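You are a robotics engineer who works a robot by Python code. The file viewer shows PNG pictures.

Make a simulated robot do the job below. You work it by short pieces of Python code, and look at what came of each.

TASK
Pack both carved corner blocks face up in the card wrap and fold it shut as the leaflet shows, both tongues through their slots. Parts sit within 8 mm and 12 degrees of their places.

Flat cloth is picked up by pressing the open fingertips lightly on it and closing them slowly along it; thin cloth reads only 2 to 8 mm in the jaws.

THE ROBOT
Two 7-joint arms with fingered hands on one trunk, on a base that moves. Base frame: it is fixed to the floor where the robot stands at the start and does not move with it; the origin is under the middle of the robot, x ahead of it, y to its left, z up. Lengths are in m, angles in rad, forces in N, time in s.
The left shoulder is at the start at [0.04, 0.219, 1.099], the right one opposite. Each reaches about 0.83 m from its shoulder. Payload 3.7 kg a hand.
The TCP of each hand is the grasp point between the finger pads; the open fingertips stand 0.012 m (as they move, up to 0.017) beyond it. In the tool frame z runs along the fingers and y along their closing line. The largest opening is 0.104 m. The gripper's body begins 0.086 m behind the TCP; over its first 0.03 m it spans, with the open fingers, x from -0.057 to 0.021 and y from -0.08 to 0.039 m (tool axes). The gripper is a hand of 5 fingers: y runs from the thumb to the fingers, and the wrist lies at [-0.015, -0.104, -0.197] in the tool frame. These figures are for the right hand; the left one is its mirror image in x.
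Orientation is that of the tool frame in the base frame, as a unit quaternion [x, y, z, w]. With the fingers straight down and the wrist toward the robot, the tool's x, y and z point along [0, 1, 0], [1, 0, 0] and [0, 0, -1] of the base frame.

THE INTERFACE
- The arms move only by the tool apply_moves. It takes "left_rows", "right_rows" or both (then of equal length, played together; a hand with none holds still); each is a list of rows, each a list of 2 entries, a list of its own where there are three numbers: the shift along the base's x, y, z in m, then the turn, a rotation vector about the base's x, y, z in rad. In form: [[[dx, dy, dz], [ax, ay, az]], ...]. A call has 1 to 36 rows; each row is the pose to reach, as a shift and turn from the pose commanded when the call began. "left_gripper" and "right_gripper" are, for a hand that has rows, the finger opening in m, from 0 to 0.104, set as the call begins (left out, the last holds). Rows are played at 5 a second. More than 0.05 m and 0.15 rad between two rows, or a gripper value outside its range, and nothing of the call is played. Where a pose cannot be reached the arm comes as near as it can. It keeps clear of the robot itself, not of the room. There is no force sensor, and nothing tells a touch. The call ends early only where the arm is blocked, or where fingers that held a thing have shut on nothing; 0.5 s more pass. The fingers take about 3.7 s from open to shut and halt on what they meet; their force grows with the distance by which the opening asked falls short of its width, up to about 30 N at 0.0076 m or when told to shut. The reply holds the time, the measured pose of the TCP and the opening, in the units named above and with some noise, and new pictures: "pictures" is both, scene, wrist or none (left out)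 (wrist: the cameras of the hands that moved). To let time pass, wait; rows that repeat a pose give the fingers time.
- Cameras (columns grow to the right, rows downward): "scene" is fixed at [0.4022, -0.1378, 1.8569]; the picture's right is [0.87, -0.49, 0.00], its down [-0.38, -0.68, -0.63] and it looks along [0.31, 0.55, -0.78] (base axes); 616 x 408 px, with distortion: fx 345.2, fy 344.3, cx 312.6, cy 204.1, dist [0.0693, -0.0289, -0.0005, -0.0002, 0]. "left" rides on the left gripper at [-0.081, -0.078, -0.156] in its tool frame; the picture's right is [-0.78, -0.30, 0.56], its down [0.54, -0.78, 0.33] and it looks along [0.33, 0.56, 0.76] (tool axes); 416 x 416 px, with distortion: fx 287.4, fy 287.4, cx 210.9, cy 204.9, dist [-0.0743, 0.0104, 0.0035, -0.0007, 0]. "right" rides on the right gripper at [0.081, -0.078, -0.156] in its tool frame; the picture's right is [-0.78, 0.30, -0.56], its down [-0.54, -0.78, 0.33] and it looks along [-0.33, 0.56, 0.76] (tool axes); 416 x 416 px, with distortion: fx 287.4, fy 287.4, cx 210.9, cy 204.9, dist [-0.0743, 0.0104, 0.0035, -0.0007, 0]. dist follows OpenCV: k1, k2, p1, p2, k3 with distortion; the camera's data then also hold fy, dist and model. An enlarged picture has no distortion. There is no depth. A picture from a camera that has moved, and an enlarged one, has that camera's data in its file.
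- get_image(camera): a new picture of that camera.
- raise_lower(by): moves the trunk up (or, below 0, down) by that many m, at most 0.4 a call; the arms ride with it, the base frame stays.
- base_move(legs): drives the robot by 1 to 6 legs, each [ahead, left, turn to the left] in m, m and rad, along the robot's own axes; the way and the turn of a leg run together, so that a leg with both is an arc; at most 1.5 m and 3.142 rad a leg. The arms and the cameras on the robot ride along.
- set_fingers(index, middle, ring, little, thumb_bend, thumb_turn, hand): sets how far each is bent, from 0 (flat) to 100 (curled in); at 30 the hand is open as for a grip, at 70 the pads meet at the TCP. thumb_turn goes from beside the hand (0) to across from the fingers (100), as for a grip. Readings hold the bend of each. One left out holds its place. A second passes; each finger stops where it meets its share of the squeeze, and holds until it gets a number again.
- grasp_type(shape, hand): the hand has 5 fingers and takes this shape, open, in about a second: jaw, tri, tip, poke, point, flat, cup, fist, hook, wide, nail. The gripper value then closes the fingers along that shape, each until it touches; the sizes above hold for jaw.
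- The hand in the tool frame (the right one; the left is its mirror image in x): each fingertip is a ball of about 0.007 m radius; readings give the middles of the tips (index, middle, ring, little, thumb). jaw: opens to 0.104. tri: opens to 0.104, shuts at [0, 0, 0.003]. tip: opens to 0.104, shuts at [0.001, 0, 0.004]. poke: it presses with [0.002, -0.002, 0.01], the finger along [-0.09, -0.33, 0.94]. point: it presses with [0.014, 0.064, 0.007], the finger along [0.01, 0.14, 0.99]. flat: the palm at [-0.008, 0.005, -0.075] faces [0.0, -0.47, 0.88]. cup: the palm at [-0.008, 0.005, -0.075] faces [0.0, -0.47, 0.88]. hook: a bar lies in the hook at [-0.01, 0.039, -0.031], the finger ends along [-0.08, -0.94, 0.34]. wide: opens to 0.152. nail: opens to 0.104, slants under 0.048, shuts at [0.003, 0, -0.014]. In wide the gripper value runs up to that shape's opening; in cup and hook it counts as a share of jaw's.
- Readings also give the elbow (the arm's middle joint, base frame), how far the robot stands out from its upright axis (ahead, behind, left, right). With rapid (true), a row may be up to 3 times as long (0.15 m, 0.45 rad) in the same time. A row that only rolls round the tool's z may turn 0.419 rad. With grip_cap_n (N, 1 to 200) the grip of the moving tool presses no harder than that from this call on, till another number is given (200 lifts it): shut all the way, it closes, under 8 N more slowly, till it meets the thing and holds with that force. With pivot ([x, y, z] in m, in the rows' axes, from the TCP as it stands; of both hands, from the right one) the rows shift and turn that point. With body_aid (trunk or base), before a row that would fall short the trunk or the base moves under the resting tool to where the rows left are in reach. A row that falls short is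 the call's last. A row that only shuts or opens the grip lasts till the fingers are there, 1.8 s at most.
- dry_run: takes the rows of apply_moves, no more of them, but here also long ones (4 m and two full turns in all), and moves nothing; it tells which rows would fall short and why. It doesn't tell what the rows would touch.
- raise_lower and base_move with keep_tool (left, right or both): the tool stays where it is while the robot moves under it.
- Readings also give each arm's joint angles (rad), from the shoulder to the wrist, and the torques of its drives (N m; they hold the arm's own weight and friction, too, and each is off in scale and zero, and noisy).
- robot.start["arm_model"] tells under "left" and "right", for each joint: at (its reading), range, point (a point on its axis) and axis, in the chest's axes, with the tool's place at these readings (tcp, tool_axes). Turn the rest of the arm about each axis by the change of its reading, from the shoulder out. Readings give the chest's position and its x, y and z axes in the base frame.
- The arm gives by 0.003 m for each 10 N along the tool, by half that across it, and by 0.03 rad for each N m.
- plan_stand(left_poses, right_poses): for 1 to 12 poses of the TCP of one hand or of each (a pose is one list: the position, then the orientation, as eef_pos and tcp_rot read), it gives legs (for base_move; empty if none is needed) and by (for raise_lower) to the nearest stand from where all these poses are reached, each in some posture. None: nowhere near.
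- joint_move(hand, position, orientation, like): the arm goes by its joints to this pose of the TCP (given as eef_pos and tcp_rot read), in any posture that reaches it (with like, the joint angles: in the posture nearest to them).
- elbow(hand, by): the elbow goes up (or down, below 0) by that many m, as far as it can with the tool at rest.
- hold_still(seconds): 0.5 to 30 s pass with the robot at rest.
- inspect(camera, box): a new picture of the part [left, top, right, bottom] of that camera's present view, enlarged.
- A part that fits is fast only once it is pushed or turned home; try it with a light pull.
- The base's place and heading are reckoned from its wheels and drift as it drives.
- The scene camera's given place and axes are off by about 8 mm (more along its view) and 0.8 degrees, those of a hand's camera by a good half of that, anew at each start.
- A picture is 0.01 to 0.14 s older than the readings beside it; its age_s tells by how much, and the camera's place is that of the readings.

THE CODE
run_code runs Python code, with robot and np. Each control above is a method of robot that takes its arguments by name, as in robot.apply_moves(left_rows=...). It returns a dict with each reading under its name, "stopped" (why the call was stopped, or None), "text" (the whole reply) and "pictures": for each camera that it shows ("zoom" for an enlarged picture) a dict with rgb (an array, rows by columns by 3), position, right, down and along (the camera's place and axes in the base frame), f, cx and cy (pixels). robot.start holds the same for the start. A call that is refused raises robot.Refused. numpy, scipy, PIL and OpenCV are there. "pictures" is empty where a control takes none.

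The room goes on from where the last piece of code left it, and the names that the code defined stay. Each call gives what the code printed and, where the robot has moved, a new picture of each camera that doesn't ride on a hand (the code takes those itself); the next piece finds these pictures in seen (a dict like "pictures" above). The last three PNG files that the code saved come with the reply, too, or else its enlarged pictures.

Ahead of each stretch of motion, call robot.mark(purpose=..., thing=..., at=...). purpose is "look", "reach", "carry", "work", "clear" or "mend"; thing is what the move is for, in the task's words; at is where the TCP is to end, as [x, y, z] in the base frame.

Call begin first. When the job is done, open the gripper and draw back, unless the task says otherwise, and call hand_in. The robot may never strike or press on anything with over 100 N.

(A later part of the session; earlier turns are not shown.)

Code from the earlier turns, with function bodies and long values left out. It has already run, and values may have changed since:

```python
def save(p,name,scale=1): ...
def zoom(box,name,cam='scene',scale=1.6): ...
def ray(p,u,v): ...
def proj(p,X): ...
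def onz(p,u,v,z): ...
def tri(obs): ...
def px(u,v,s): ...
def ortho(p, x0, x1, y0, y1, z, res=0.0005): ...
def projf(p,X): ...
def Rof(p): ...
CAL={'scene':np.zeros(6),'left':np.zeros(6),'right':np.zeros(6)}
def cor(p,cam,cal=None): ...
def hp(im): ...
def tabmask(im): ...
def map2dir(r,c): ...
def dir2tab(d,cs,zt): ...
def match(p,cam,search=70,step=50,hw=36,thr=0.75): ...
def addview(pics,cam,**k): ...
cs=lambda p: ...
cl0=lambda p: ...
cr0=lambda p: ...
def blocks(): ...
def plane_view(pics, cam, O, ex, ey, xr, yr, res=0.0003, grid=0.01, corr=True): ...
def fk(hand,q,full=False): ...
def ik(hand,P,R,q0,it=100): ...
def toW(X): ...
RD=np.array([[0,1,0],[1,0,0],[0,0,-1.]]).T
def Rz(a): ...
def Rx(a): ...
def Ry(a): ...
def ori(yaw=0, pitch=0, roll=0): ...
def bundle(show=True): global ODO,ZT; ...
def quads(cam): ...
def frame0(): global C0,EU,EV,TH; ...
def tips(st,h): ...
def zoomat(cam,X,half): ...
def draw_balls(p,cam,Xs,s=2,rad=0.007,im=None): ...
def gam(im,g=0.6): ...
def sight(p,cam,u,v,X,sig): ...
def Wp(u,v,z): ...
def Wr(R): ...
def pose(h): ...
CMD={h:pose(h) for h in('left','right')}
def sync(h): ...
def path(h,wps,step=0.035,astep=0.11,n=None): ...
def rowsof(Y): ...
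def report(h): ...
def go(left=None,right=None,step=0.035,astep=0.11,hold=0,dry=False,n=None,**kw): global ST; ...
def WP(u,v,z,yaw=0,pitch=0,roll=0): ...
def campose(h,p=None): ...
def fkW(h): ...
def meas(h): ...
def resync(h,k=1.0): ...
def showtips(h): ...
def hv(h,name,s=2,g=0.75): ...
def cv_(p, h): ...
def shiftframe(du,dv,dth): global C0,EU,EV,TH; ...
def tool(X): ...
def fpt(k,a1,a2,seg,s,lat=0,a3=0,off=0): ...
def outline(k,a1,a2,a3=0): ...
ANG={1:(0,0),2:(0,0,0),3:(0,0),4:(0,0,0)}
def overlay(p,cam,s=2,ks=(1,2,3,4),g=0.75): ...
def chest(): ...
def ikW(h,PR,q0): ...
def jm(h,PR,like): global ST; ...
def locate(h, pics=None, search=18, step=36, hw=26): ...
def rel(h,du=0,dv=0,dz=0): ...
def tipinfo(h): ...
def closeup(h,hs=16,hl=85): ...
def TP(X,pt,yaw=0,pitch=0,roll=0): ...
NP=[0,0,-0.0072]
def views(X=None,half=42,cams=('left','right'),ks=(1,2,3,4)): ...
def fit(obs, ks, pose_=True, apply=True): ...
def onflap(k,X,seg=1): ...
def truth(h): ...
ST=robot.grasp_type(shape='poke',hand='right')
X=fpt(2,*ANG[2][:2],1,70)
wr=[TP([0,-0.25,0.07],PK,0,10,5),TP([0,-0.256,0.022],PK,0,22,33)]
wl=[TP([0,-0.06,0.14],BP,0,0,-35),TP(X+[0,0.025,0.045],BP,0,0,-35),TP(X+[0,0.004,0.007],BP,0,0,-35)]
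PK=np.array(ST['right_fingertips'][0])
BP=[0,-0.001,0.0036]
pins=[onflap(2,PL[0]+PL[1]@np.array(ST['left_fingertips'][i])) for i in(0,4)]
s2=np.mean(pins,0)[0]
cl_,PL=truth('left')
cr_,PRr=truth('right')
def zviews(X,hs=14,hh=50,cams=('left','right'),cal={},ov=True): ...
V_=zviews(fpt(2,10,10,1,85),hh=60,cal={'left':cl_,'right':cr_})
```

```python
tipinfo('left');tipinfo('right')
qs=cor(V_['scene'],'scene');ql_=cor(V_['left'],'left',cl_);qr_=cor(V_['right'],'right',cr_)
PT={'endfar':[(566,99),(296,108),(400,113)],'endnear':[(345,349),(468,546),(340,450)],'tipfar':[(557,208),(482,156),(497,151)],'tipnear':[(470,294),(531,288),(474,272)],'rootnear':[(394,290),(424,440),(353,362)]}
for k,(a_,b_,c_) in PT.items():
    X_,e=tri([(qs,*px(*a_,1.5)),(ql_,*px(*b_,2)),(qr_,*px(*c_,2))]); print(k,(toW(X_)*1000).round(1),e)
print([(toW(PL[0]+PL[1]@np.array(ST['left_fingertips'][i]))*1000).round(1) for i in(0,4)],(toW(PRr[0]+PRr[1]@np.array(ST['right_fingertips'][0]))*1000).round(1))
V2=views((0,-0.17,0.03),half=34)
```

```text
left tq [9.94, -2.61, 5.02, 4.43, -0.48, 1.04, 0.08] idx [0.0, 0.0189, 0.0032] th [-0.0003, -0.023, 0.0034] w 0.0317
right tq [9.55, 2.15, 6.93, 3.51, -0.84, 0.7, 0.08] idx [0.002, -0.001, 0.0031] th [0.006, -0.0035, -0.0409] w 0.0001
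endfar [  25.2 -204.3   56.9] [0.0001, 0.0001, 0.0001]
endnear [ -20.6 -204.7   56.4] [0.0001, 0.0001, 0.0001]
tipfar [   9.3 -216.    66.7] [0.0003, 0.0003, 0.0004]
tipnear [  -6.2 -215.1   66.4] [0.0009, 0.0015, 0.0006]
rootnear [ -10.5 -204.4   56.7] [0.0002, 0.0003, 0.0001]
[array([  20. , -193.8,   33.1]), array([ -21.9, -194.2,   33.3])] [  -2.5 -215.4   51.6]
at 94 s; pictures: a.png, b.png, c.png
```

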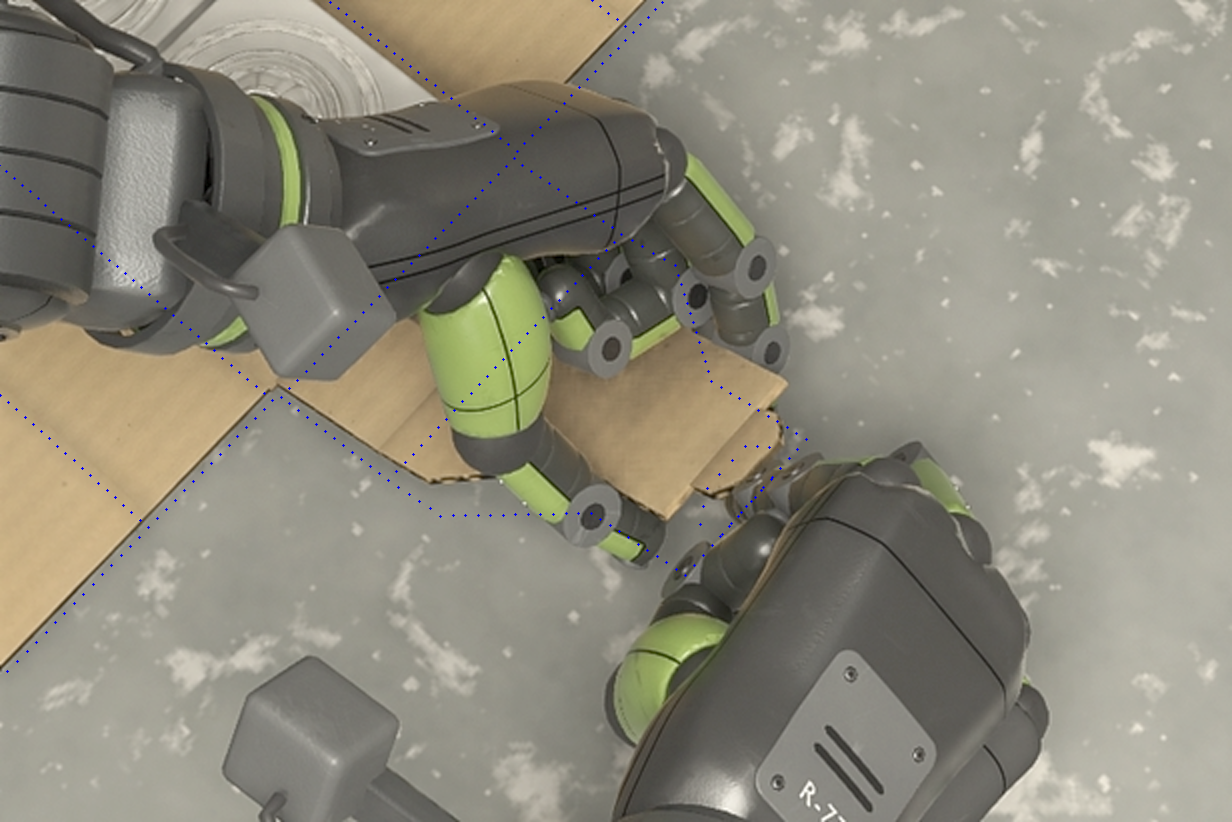

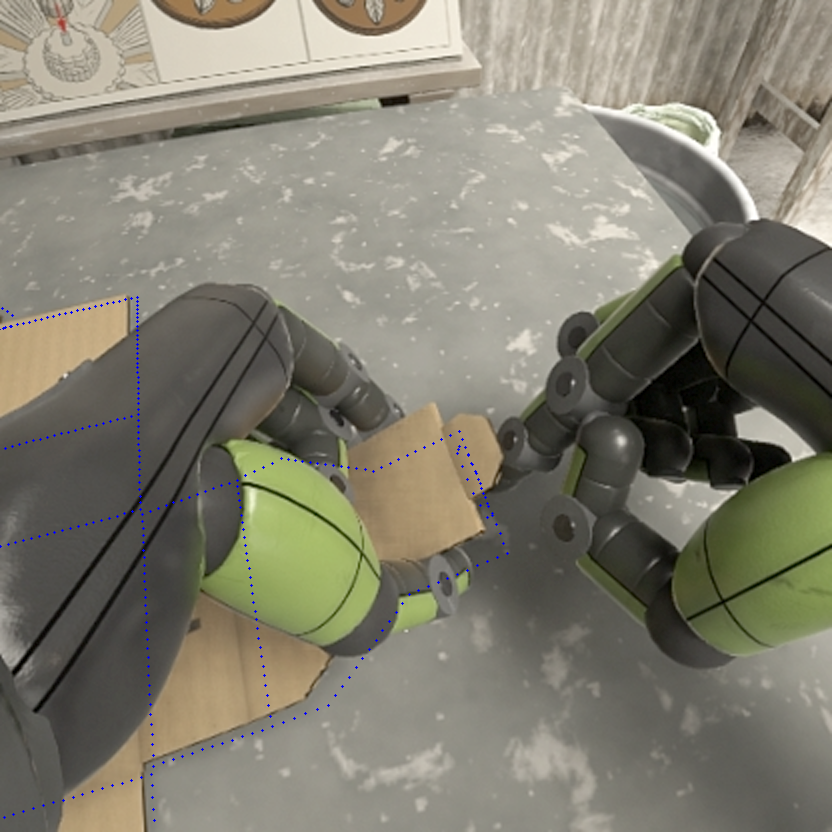

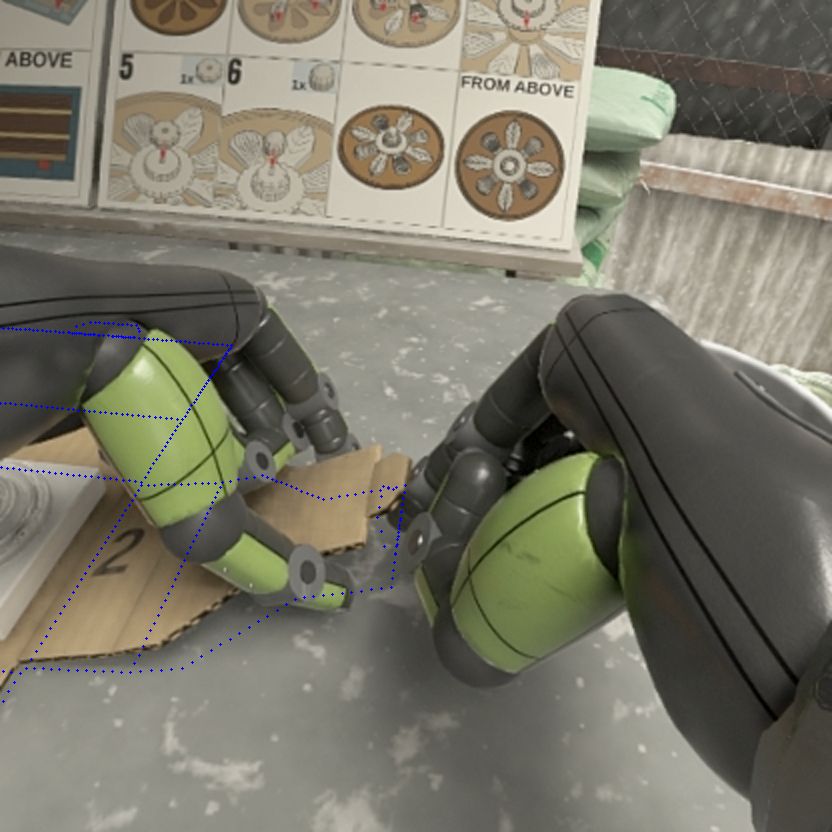

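```python
qs=cor(V2['scene'],'scene');ql_=cor(V2['left'],'left',cl_);qr_=cor(V2['right'],'right',cr_)
ANG[2]=(15,15,12)
a_,b_,c_=cor(V_['scene'],'scene'),cor(V_['left'],'left',cl_),cor(V_['right'],'right',cr_)
fit([(qs,2,273,384,2,0,0,-45.4,1),(ql_,2,128,298,4,1,78.2,-88.4,1),(ql_,2,144,764,2,0,0,-45.4,1),(qs,2,428,480,2,1,20.5,-45.4,1),(a_,1.5,566,99,2,1,89,23,0),(a_,1.5,345,349,2,1,89,-23,0),(b_,2,296,108,2,1,89,23,0),(b_,2,468,546,2,1,89,-23,0),(c_,2,400,113,2,1,89,23,0),(c_,2,340,450,2,1,89,-23,0),(b_,2,482,156,2,2,15.7,7,0),(c_,2,497,151,2,2,15.7,7,0)],[2])
PK=np.array([0.002,0.0,0.0033])
robot.mark(purpose='mend',thing='tongue of flap 2',at=Wp(0,-0.231,0.0095).tolist())
r=go(left=[CMD['left']],left_gripper=0.054)
r=go(right=[TP([0,-0.227,0.032],PK,0,22,35),TP([0,-0.231,0.0105],PK,0,22,35)],left=[TP([0,-0.188,0.04],BP,0,0,-35)],step=0.008)
r=go(left=[TP([0,-0.178,0.03],BP,0,0,-35)],left_gripper=0.015,hold=3); tipinfo('left')
cl_,PL=truth('left');cr_,PRr=truth('right')
def tipW(h,PR,i=0): return (toW(PR[0]+PR[1]@np.array(ST[h+'_fingertips'][i]))*1000).round(1)
print(tipW('left',PL),tipW('left',PL,4),tipW('right',PRr))
ANG[2]=(8,0,5)
V_=zviews(fpt(2,8,0,1,75),hs=20,hh=80,cal={'left':cl_,'right':cr_})
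```

```text
shift [0.03 2.4  0.68] {2: [22.1, 4.3, 15.0]} res mm [1.3 0.8 0.4 0.4 0.2 0.  0.5 0.2 0.6 0.3 0.5 0.3]
frame [0.5224 0.4072 0.8385] 19.47305286664354
left W [  -1.4 -193.1   35.6] err [-0.5  1.2 -0.2] aerr 0.4 w 0.0538 q [ 0.77  0.12 -0.96  1.6   0.42 -1.13  1.25] elbow [-0.26  0.16  0.1 ]
left W [   0.8 -186.    42.9] err [-0.1 -0.2 -0. ] aerr 0.3 w 0.0538 q [ 0.78  0.14 -0.94  1.63  0.43 -1.15  1.24] elbow [-0.26  0.17  0.1 ]
right W [  -0.7 -230.8   10.9] err [-0.7  3.6 -0.9] aerr 0.5 w 0.0001 q [ 0.77  1.02 -1.3   2.   -0.13 -0.67  2.06] elbow [-0.34 -0.56  0.2 ]
left W [   2.6 -176.2   33.2] err [1.6 0.3 0.3] aerr 0.4 w 0.0176 q [ 0.76  0.16 -0.94  1.63  0.43 -1.12  1.23] elbow [-0.26  0.18  0.1 ]
left tq [10.63, -3.26, 5.45, 4.44, -0.42, 0.96, 0.06] idx [-0.0008, 0.0119, 0.0032] th [0.0003, -0.0154, 0.0022] w 0.0176
left 257 true TCP [   1.3 -178.3   32.3]
right 162 true TCP [  -2.2 -232.2    9.8]
[  13.6 -180.2   30.4] [ -13.7 -178.7   30.7] [   1.  -228.5    8.8]
at 99 s; pictures: scene, a.png, b.png, c.png
```

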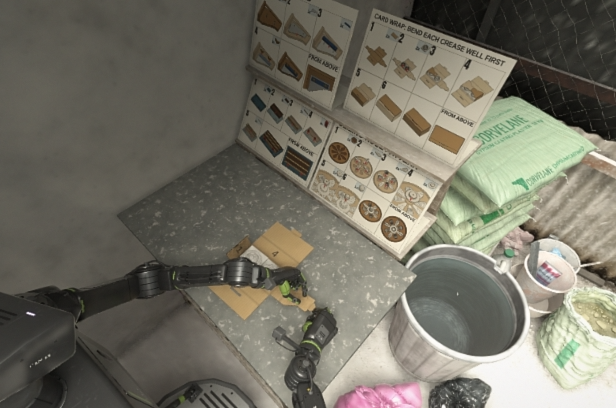

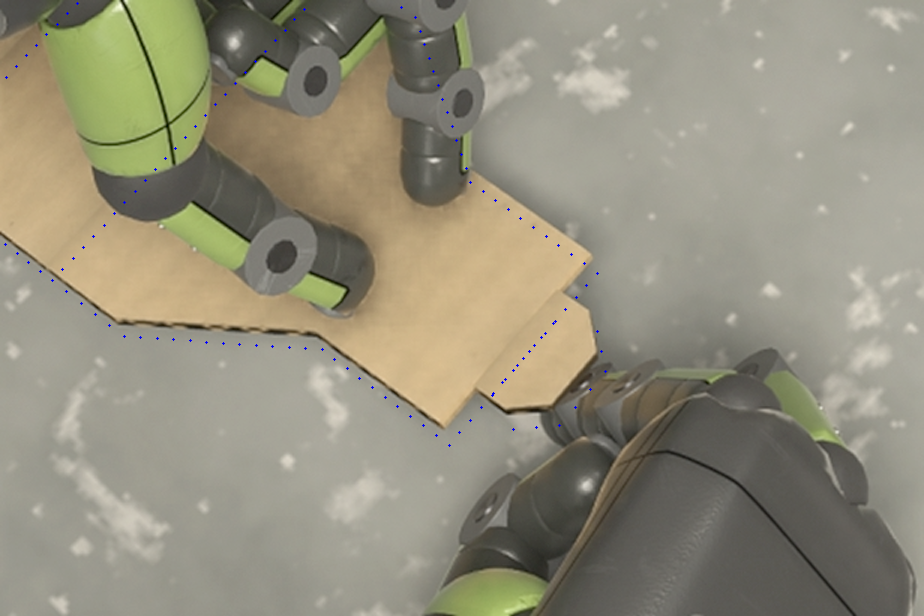

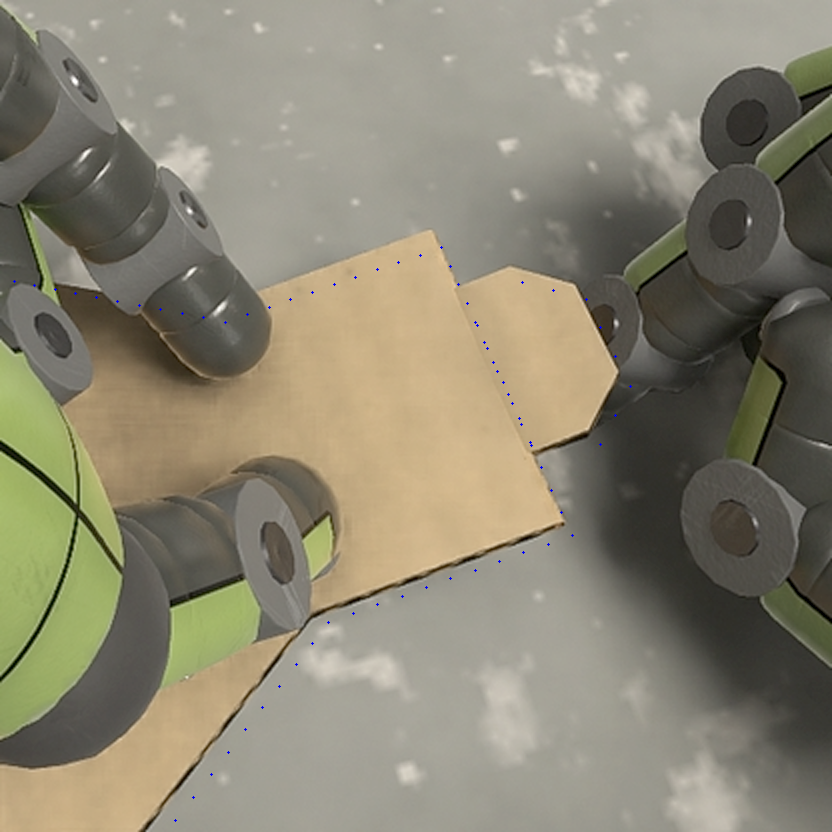

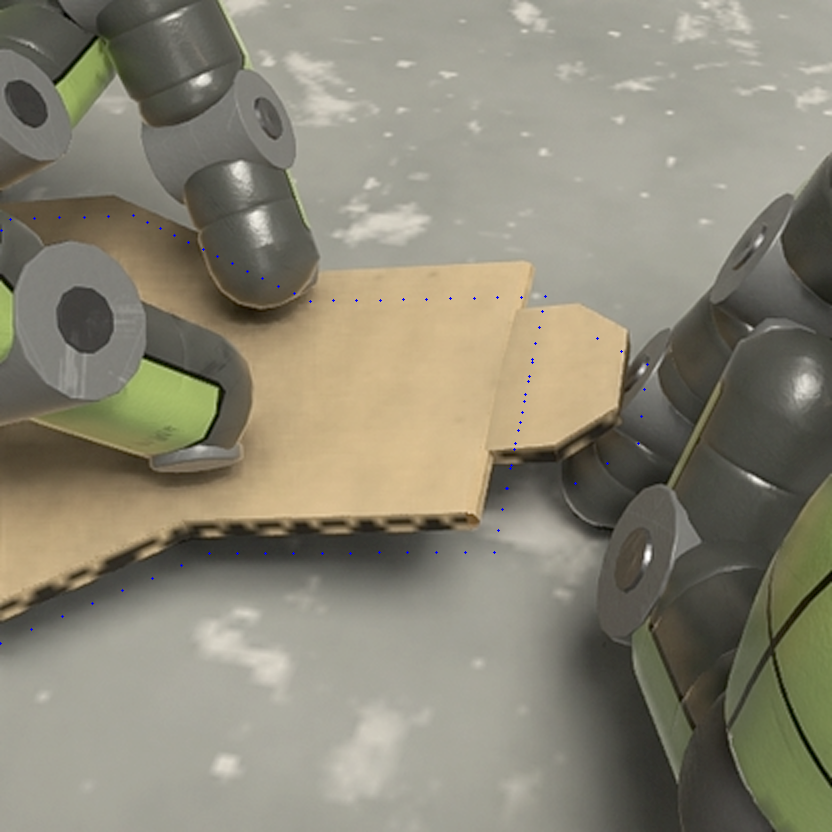

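```python
robot.mark(purpose='work',thing='tongue of flap 2',at=Wp(0,-0.21,0.012).tolist())
r=go(left=[rel('left',0.001,-0.002,-0.020)],step=0.005); tipinfo('left');tipinfo('right')
cl_,PL=locate('left');cr_,PRr=truth('right')
print(tipW('left',PL),tipW('left',PL,4),tipW('right',PRr))
ANG[2]=(0,0,70)
V_=zviews(fpt(2,0,0,1,75),hs=20,hh=70,cal={'left':cl_,'right':cr_})
```

```text
left W [   1.7 -177.2   15.9] err [-1.8  2.   3.3] aerr 0.1 w 0.0134 q [ 0.73  0.16 -0.95  1.6   0.41 -1.08  1.22] elbow [-0.27  0.18  0.1 ]
left tq [8.32, -2.09, 3.28, 2.63, -0.17, -0.12, -0.11] idx [-0.0004, 0.0136, 0.0039] th [-0.0006, -0.015, 0.0031] w 0.0134
right tq [11.4, 2.87, 7.58, 2.88, -0.81, 0.47, 0.04] idx [0.0019, 0.0014, 0.0038] th [0.006, -0.0035, -0.0409] w 0.0001
left 246 true TCP [   1.7 -179.1   16.2]
right 177 true TCP [  -2.4 -232.     9.7]
[  15.2 -181.7   13.2] [ -13.3 -181.3   14. ] [   0.7 -228.3    8.7]
at 101 s; pictures: scene, a.png, b.png, c.png
```

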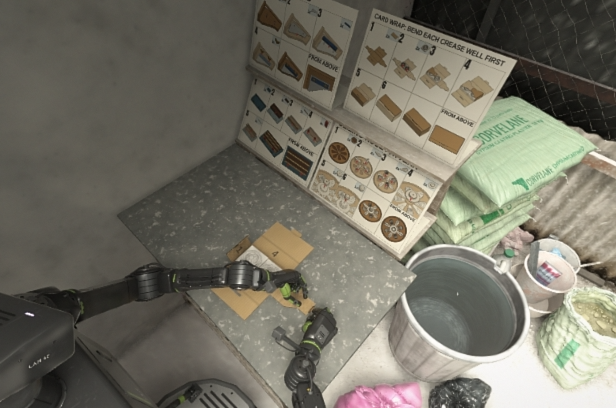

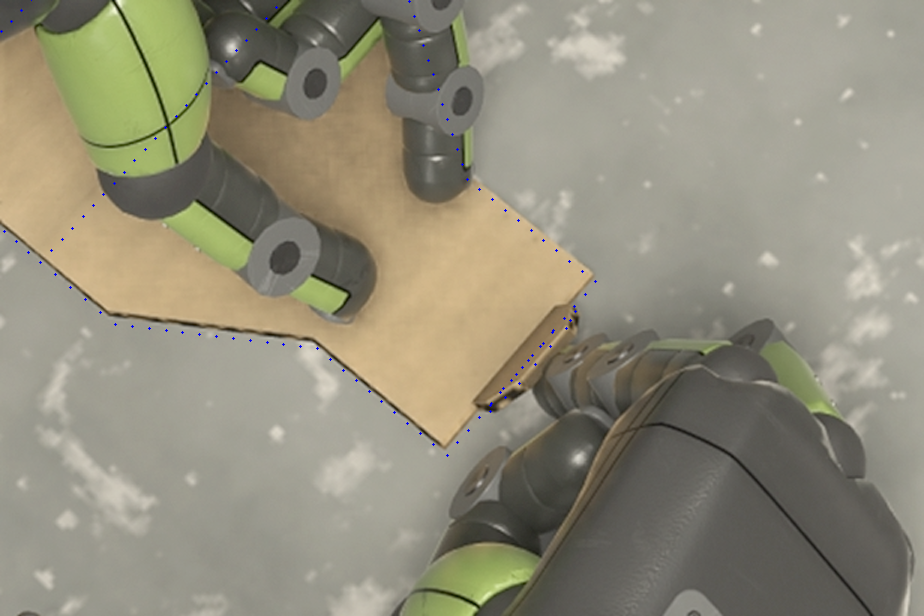

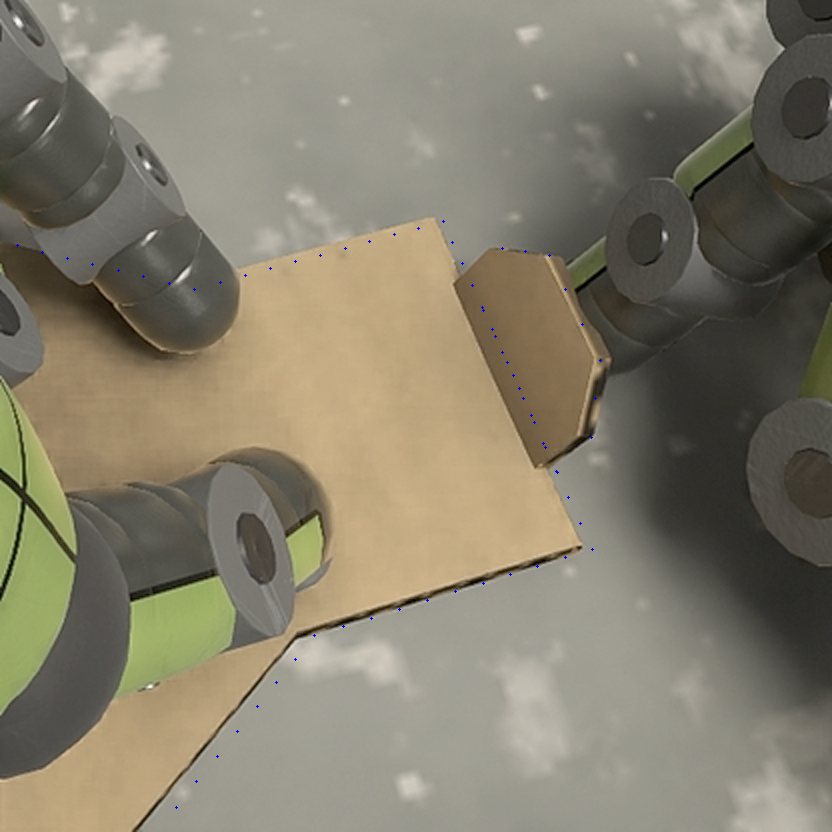

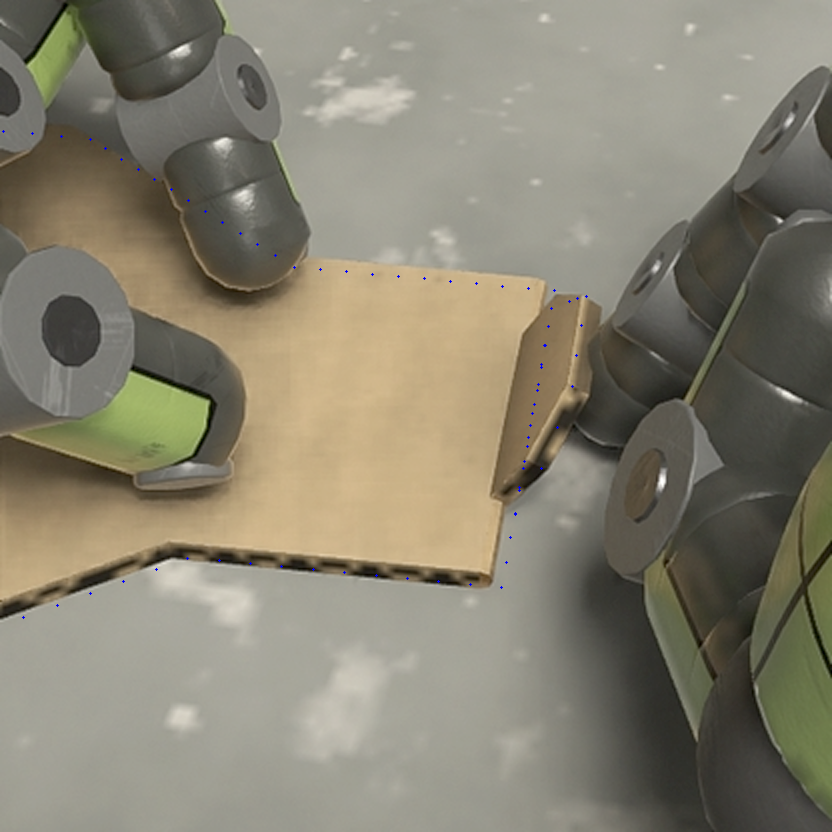

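```python
shiftframe(0.001,0.001,0)
tq0=np.array(ST['right_joint torques'])
r=go(right=[TP(fpt(2,0,0,2,st,0,ph,of),PK,0,22,35) for ph,st,of in ((90,11,-8),(120,11,-8),(145,11,-8),(163,11,-8))],step=0.005); tipinfo('right')
cl_,PL=locate('left');cr_,PRr=locate('right')
print(tipW('left',PL),tipW('left',PL,4),tipW('right',PRr),fpt(2,0,0,2,11,0,163,-8))
ANG[2]=(0,0,163)
V_=zviews(fpt(2,0,0,1,75),hs=20,hh=60,cal={'left':cl_,'right':cr_})
```

```text
frame [0.523  0.4085 0.8385] 19.47305286664354
right W [  -0.2 -215.3   15. ] err [ 1.4 -0.7  1.6] aerr 0.5 w 0.0001 q [ 0.81  0.98 -1.34  2.   -0.12 -0.72  2.06] elbow [-0.33 -0.55  0.19]
right tq [10.44, 2.37, 6.2, 2.71, -0.63, 0.42, -0.06] idx [0.0019, 0.0014, 0.0038] th [0.006, -0.0035, -0.0409] w 0.0001
left 253 true TCP [   0.4 -180.8   16.7]
right 121 true TCP [  -1.8 -215.7   13.8]
[  15.1 -183.4   13.7] [ -15.  -182.    14.3] [   1.  -212.5   12.4] [ 0.     -0.2107  0.0121]
at 102 s; pictures: scene, a.png, b.png, c.png
```

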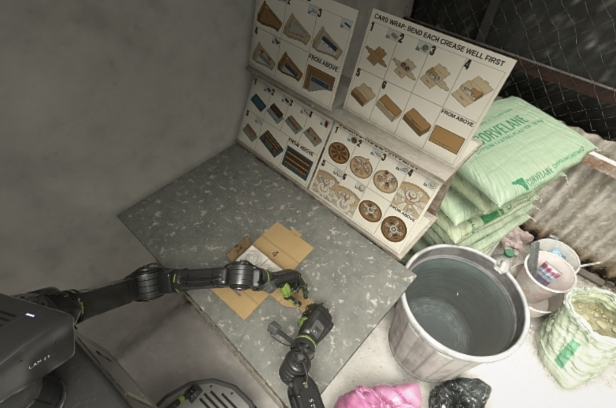

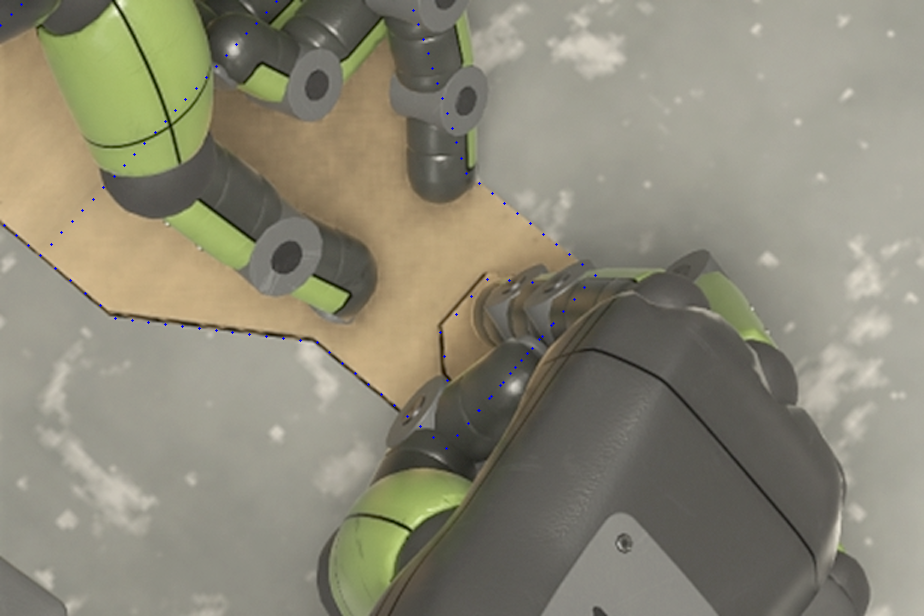

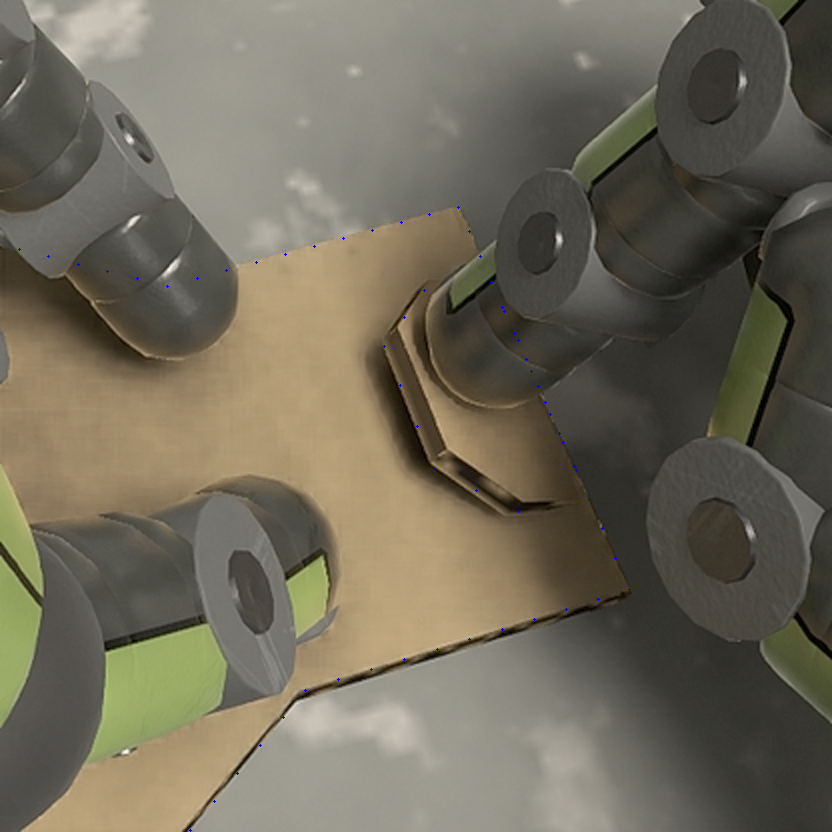

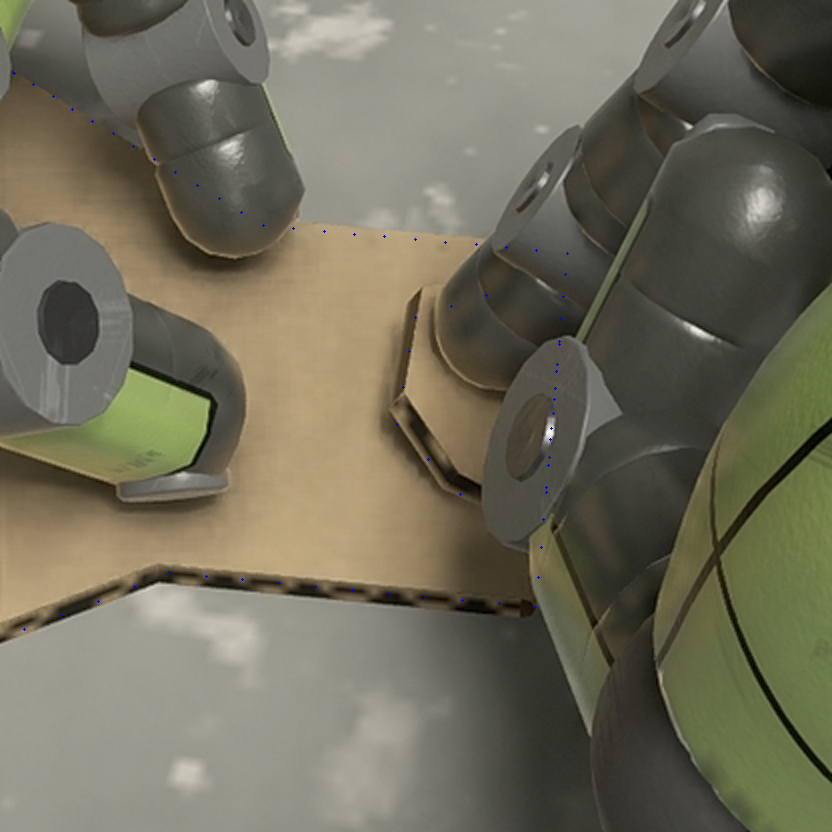

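```python
robot.mark(purpose='clear',thing='tongue of flap 2',at=Wp(-0.01,-0.23,0.04).tolist())
r=go(right=[TP([0,-0.218,0.026],PK,0,22,35),TP([-0.01,-0.232,0.04],PK,0,22,35)],step=0.012); tipinfo('right')
cl_,PL=locate('left');cr_,PRr=truth('right')
ANG[2]=(0,0,86)
V_=zviews(fpt(2,0,0,1,85),hs=16,hh=50,cal={'left':cl_,'right':cr_})
```

```text
right W [  -9.8 -237.    42.4] err [ 1.9 -1.   1.1] aerr 0.4 w 0.0001 q [ 0.84  1.08 -1.32  2.09 -0.04 -0.71  2.03] elbow [-0.34 -0.57  0.21]
right tq [10.07, 3.27, 6.84, 1.98, -0.7, 0.21, -0.04] idx [0.0019, 0.0014, 0.0038] th [0.006, -0.0035, -0.0409] w 0.0001
left 262 true TCP [   0.5 -181.1   16. ]
right 231 true TCP [ -11.4 -237.5   41.3]
at 104 s; pictures: scene, a.png, b.png, c.png
```

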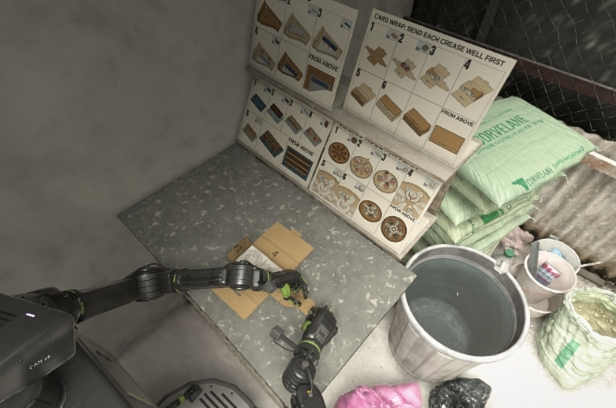

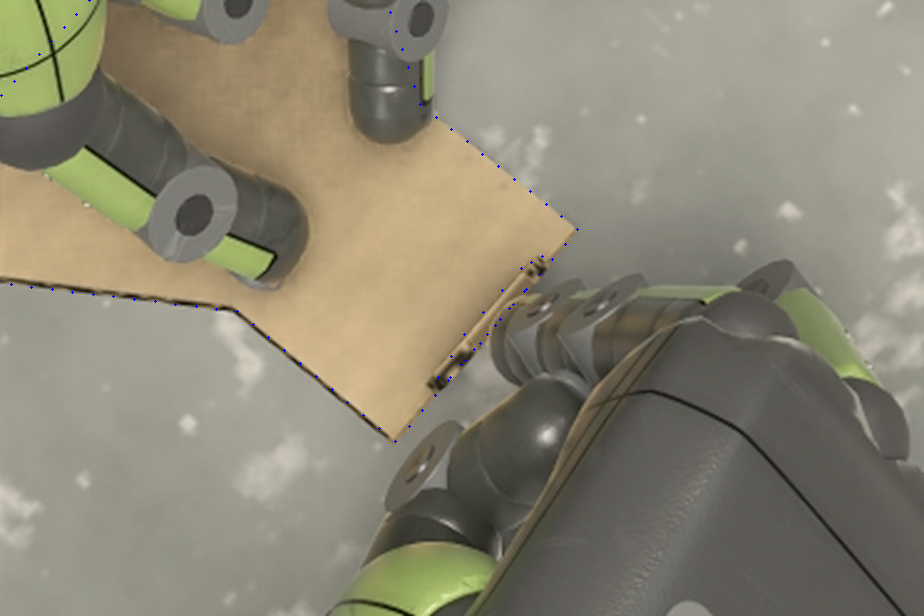

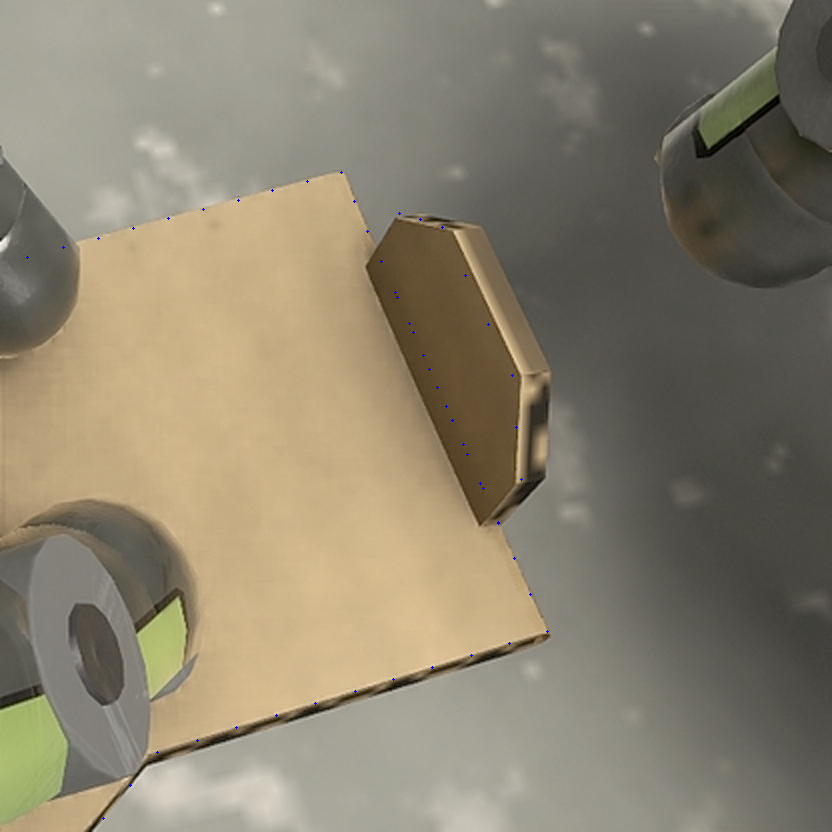

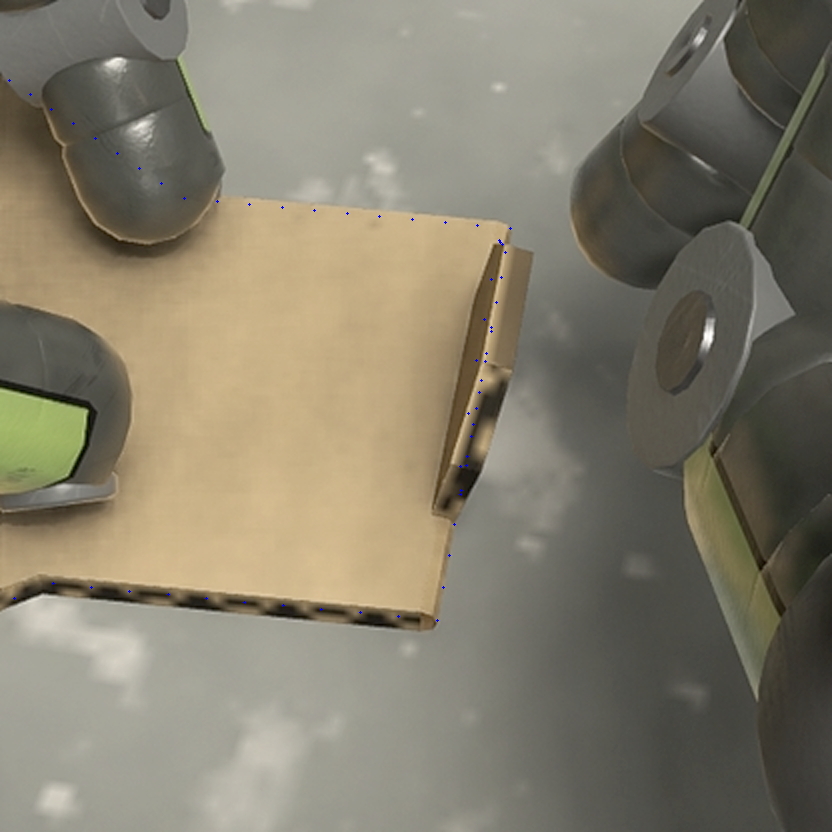

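```python
def tongue_angle(V,pts,sc=(1.5,2,2)):
    q={'scene':cor(V['scene'],'scene'),'left':cor(V['left'],'left',cl_),'right':cor(V['right'],'right',cr_)}
    return [ (toW(tri([(q[c],*px(*uv,s)) for c,uv,s in zip(('scene','left','right'),p,sc) if uv])[0])*1000).round(1) for p in pts]
print(tongue_angle(V_,[[(468,344),(535,374),(497,366)],[(432,389),(491,524),(445,514)]]))
robot.mark(purpose='work',thing='tongue of flap 2',at=Wp(0,-0.207,0.01).tolist())
r=go(right=[TP([0,-0.229,0.018],PK,0,22,35),TP([0,-0.220,0.0145],PK,0,22,35),TP([0,-0.211,0.013],PK,0,22,35),TP([0,-0.2065,0.0085],PK,0,22,35)],step=0.008,hold=5); tipinfo('right')
cr_,PRr=locate('right'); print(tipW('right',PRr))
z=zoomat('left',Wp(0,-0.21,0.005),50); save(gam(z['rgb']),'d.png',2)
r=go(right=[TP([0,-0.218,0.026],PK,0,22,35),TP([-0.01,-0.232,0.04],PK,0,22,35)],step=0.012); tipinfo('right')
cl_,PL=locate('left');cr_,PRr=truth('right')
V_=zviews(fpt(2,0,0,1,85),hs=16,hh=50,cal={'left':cl_,'right':cr_})
save(gam(z['rgb']),'d.png',2)
```

```text
[array([  -8. , -221.8,   17.2]), array([ -13.2, -218. ,    2.3])]
right W [  -0.2 -210.4   13.6] err [ 1.2 -0.1  3.8] aerr 0.5 w 0.0001 q [ 0.8   0.96 -1.33  2.   -0.13 -0.74  2.06] elbow [-0.33 -0.55  0.19]
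right tq [8.36, 2.18, 5.03, 2.38, -0.37, 0.37, -0.03] idx [0.0019, 0.0014, 0.0038] th [0.006, -0.0035, -0.0409] w 0.0001
right 115 true TCP [  -0.7 -210.5   12.6]
[   2.1 -207.2   11.2]
right W [  -9.2 -234.3   42.2] err [1.6 1.8 0.9] aerr 0.5 w 0.0001 q [ 0.83  1.07 -1.31  2.09 -0.04 -0.72  2.02] elbow [-0.34 -0.57  0.21]
right tq [10.08, 3.3, 6.91, 2.09, -0.71, 0.26, 0.0] idx [0.0028, -0.0003, 0.0031] th [0.006, -0.0035, -0.0409] w 0.0001
left 249 true TCP [   0.5 -180.6   16.3]
right 223 true TCP [ -10.5 -234.4   41.9]
at 108 s; pictures: scene, b.png, c.png, d.png
```

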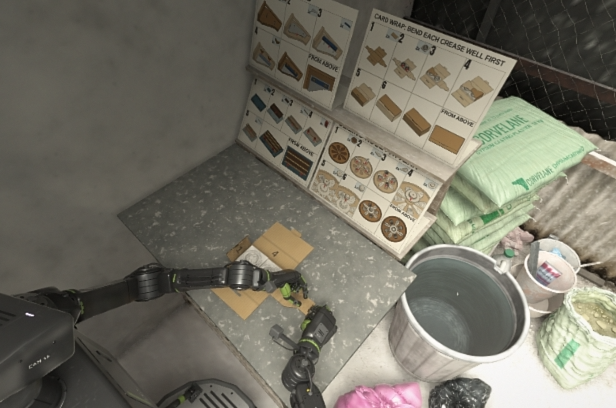

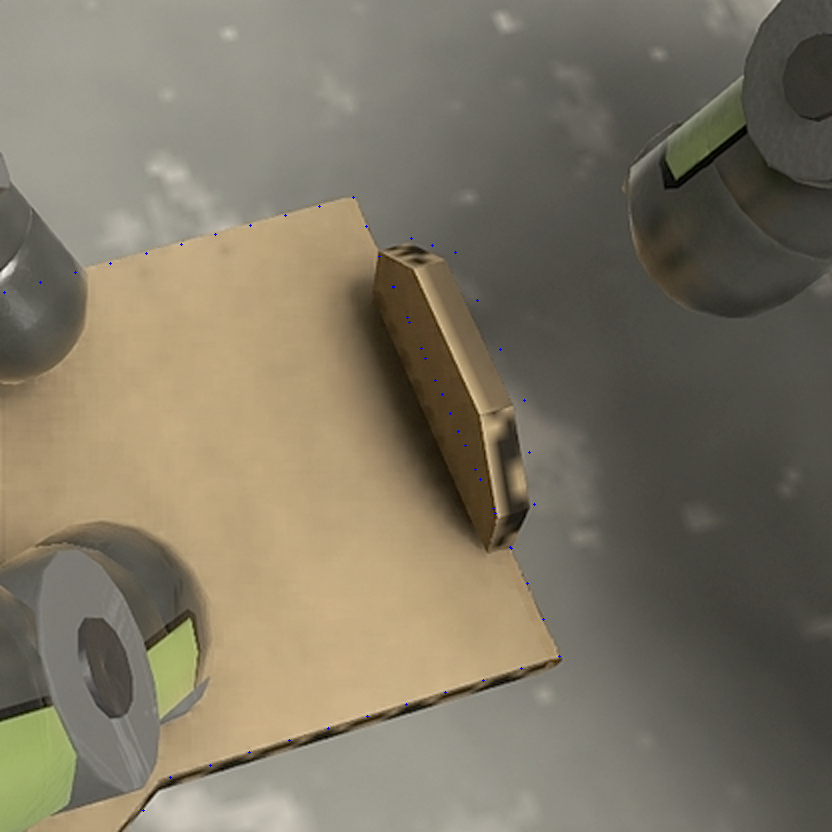

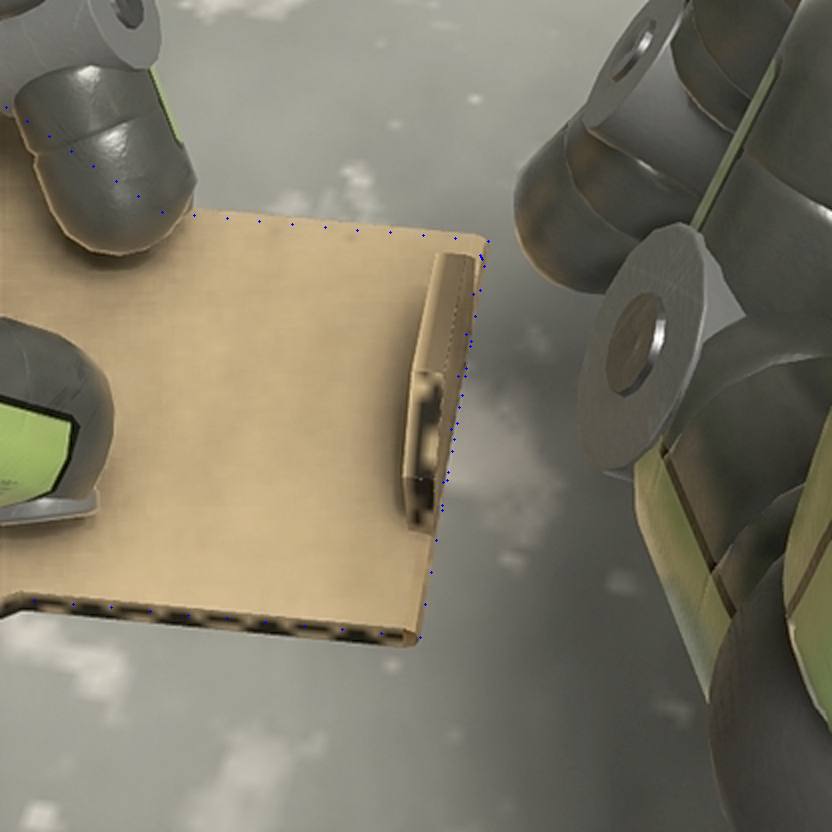

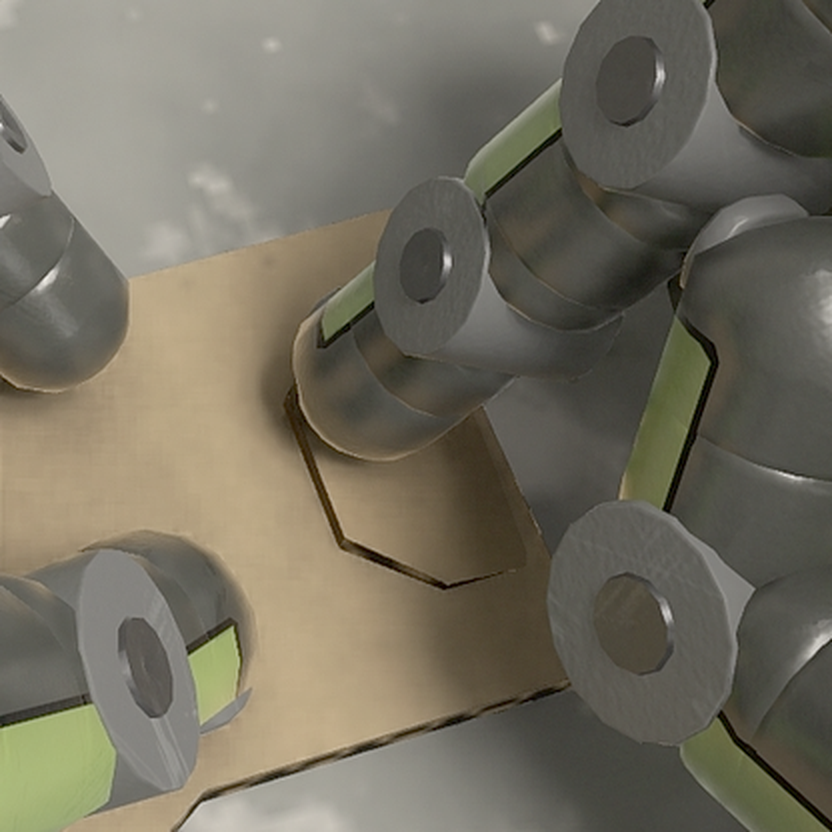

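```python
print(tongue_angle(V_,[[None,(497,408),(429,372)],[None,(499,547),(420,529)]]))
c,A=chest(); print('chest',toW(c))
def oriy(yaw,lean): return Wr(Ry(-lean)@Rz(yaw)@RD)
for h,yaw in(('right',90),('left',-90)):
  for du,dz in((0,0),(0,-0.1),(0.04,-0.1)):
    for lean in (0,15,30,40):
        R=oriy(yaw,lean); P=Wp(0.178-du,0,0.001-dz)-R@np.array(NP)
        best=min([ikW(h,(P,R),s_) for s_ in ([1.3,0,-1.0,0.5,1.5,-1.2,-1.0],[1.2,0.3,-1.3,1.3,1.0,-1.0,0.3],[1.4,0.1,-1.8,0.6,2,-1.0,-0.7])],key=lambda a:a[1])
        print(h,du,dz,lean,best[0].round(2),round(best[1],3))
z=zoom([130,340,260,408],'a.png',scale=2)
```

```text
[array([  -7.4, -217.4,   17.4]), array([ -13.5, -217.4,    2.9])]
chest [-0.5218 -0.0859  0.3212]
right 0 0 0 [ 1.27 -0.09 -1.17  0.42  1.65 -1.07 -1.23] 0.085
right 0 0 15 [ 1.31 -0.27 -1.28  0.05  1.86 -0.98 -1.59] 0.067
right 0 0 30 [ 1.28 -0.27 -1.08  0.08  1.63 -0.75 -1.72] 0.022
right 0 0 40 [ 1.2  -0.11 -1.22  0.45  1.51 -0.56 -1.52] 0.0
right 0 -0.1 0 [ 1.42 -0.09 -1.13  0.42  1.66 -1.21 -1.15] 0.075
right 0 -0.1 15 [ 1.48 -0.24 -1.27  0.11  1.83 -1.08 -1.45] 0.043
right 0 -0.1 30 [ 1.41 -0.19 -1.01  0.29  1.43 -0.9  -1.46] 0.0
right 0 -0.1 40 [ 1.32  0.   -1.21  0.73  1.34 -0.72 -1.2 ] 0.0
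right 0.04 -0.1 0 [ 1.5  -0.26 -1.34  0.07  1.96 -1.31 -1.33] 0.052
right 0.04 -0.1 15 [ 1.5  -0.28 -1.07  0.07  1.62 -1.11 -1.44] 0.004
right 0.04 -0.1 30 [ 1.33  0.05 -1.21  0.85  1.36 -0.88 -1.05] 0.0
right 0.04 -0.1 40 [ 1.29  0.13 -1.28  1.06  1.17 -0.74 -0.9 ] 0.0
left 0 0 0 [ 1.35 -0.04 -1.38  0.06  2.06 -1.34 -1.64] 0.083
left 0 0 15 [ 1.29  0.08 -1.25  0.33  1.87 -1.09 -1.66] 0.039
left 0 0 30 [ 1.18  0.08 -0.84  0.43  1.47 -0.95 -1.79] 0.0
left 0 0 40 [ 1.06  0.22 -0.9   0.76  1.43 -0.78 -1.71] 0.0
left 0 -0.1 0 [ 1.51 -0.02 -1.36  0.1   2.02 -1.43 -1.53] 0.067
left 0 -0.1 15 [ 1.44  0.1  -1.17  0.4   1.77 -1.22 -1.52] 0.021
left 0 -0.1 30 [ 1.31  0.21 -0.99  0.69  1.53 -1.04 -1.52] 0.0
left 0 -0.1 40 [ 1.28  0.35 -1.17  0.95  1.57 -0.8  -1.46] 0.0
left 0.04 -0.1 0 [ 1.44  0.07 -1.05  0.33  1.67 -1.47 -1.4 ] 0.03
left 0.04 -0.1 15 [ 1.36  0.18 -1.01  0.61  1.59 -1.27 -1.4 ] 0.0
left 0.04 -0.1 30 [ 1.21  0.35 -0.98  1.05  1.42 -1.05 -1.3 ] 0.0
left 0.04 -0.1 40 [ 1.28  0.49 -1.28  1.23  1.51 -0.73 -1.24] 0.0
at 108 s; pictures: a.png
```

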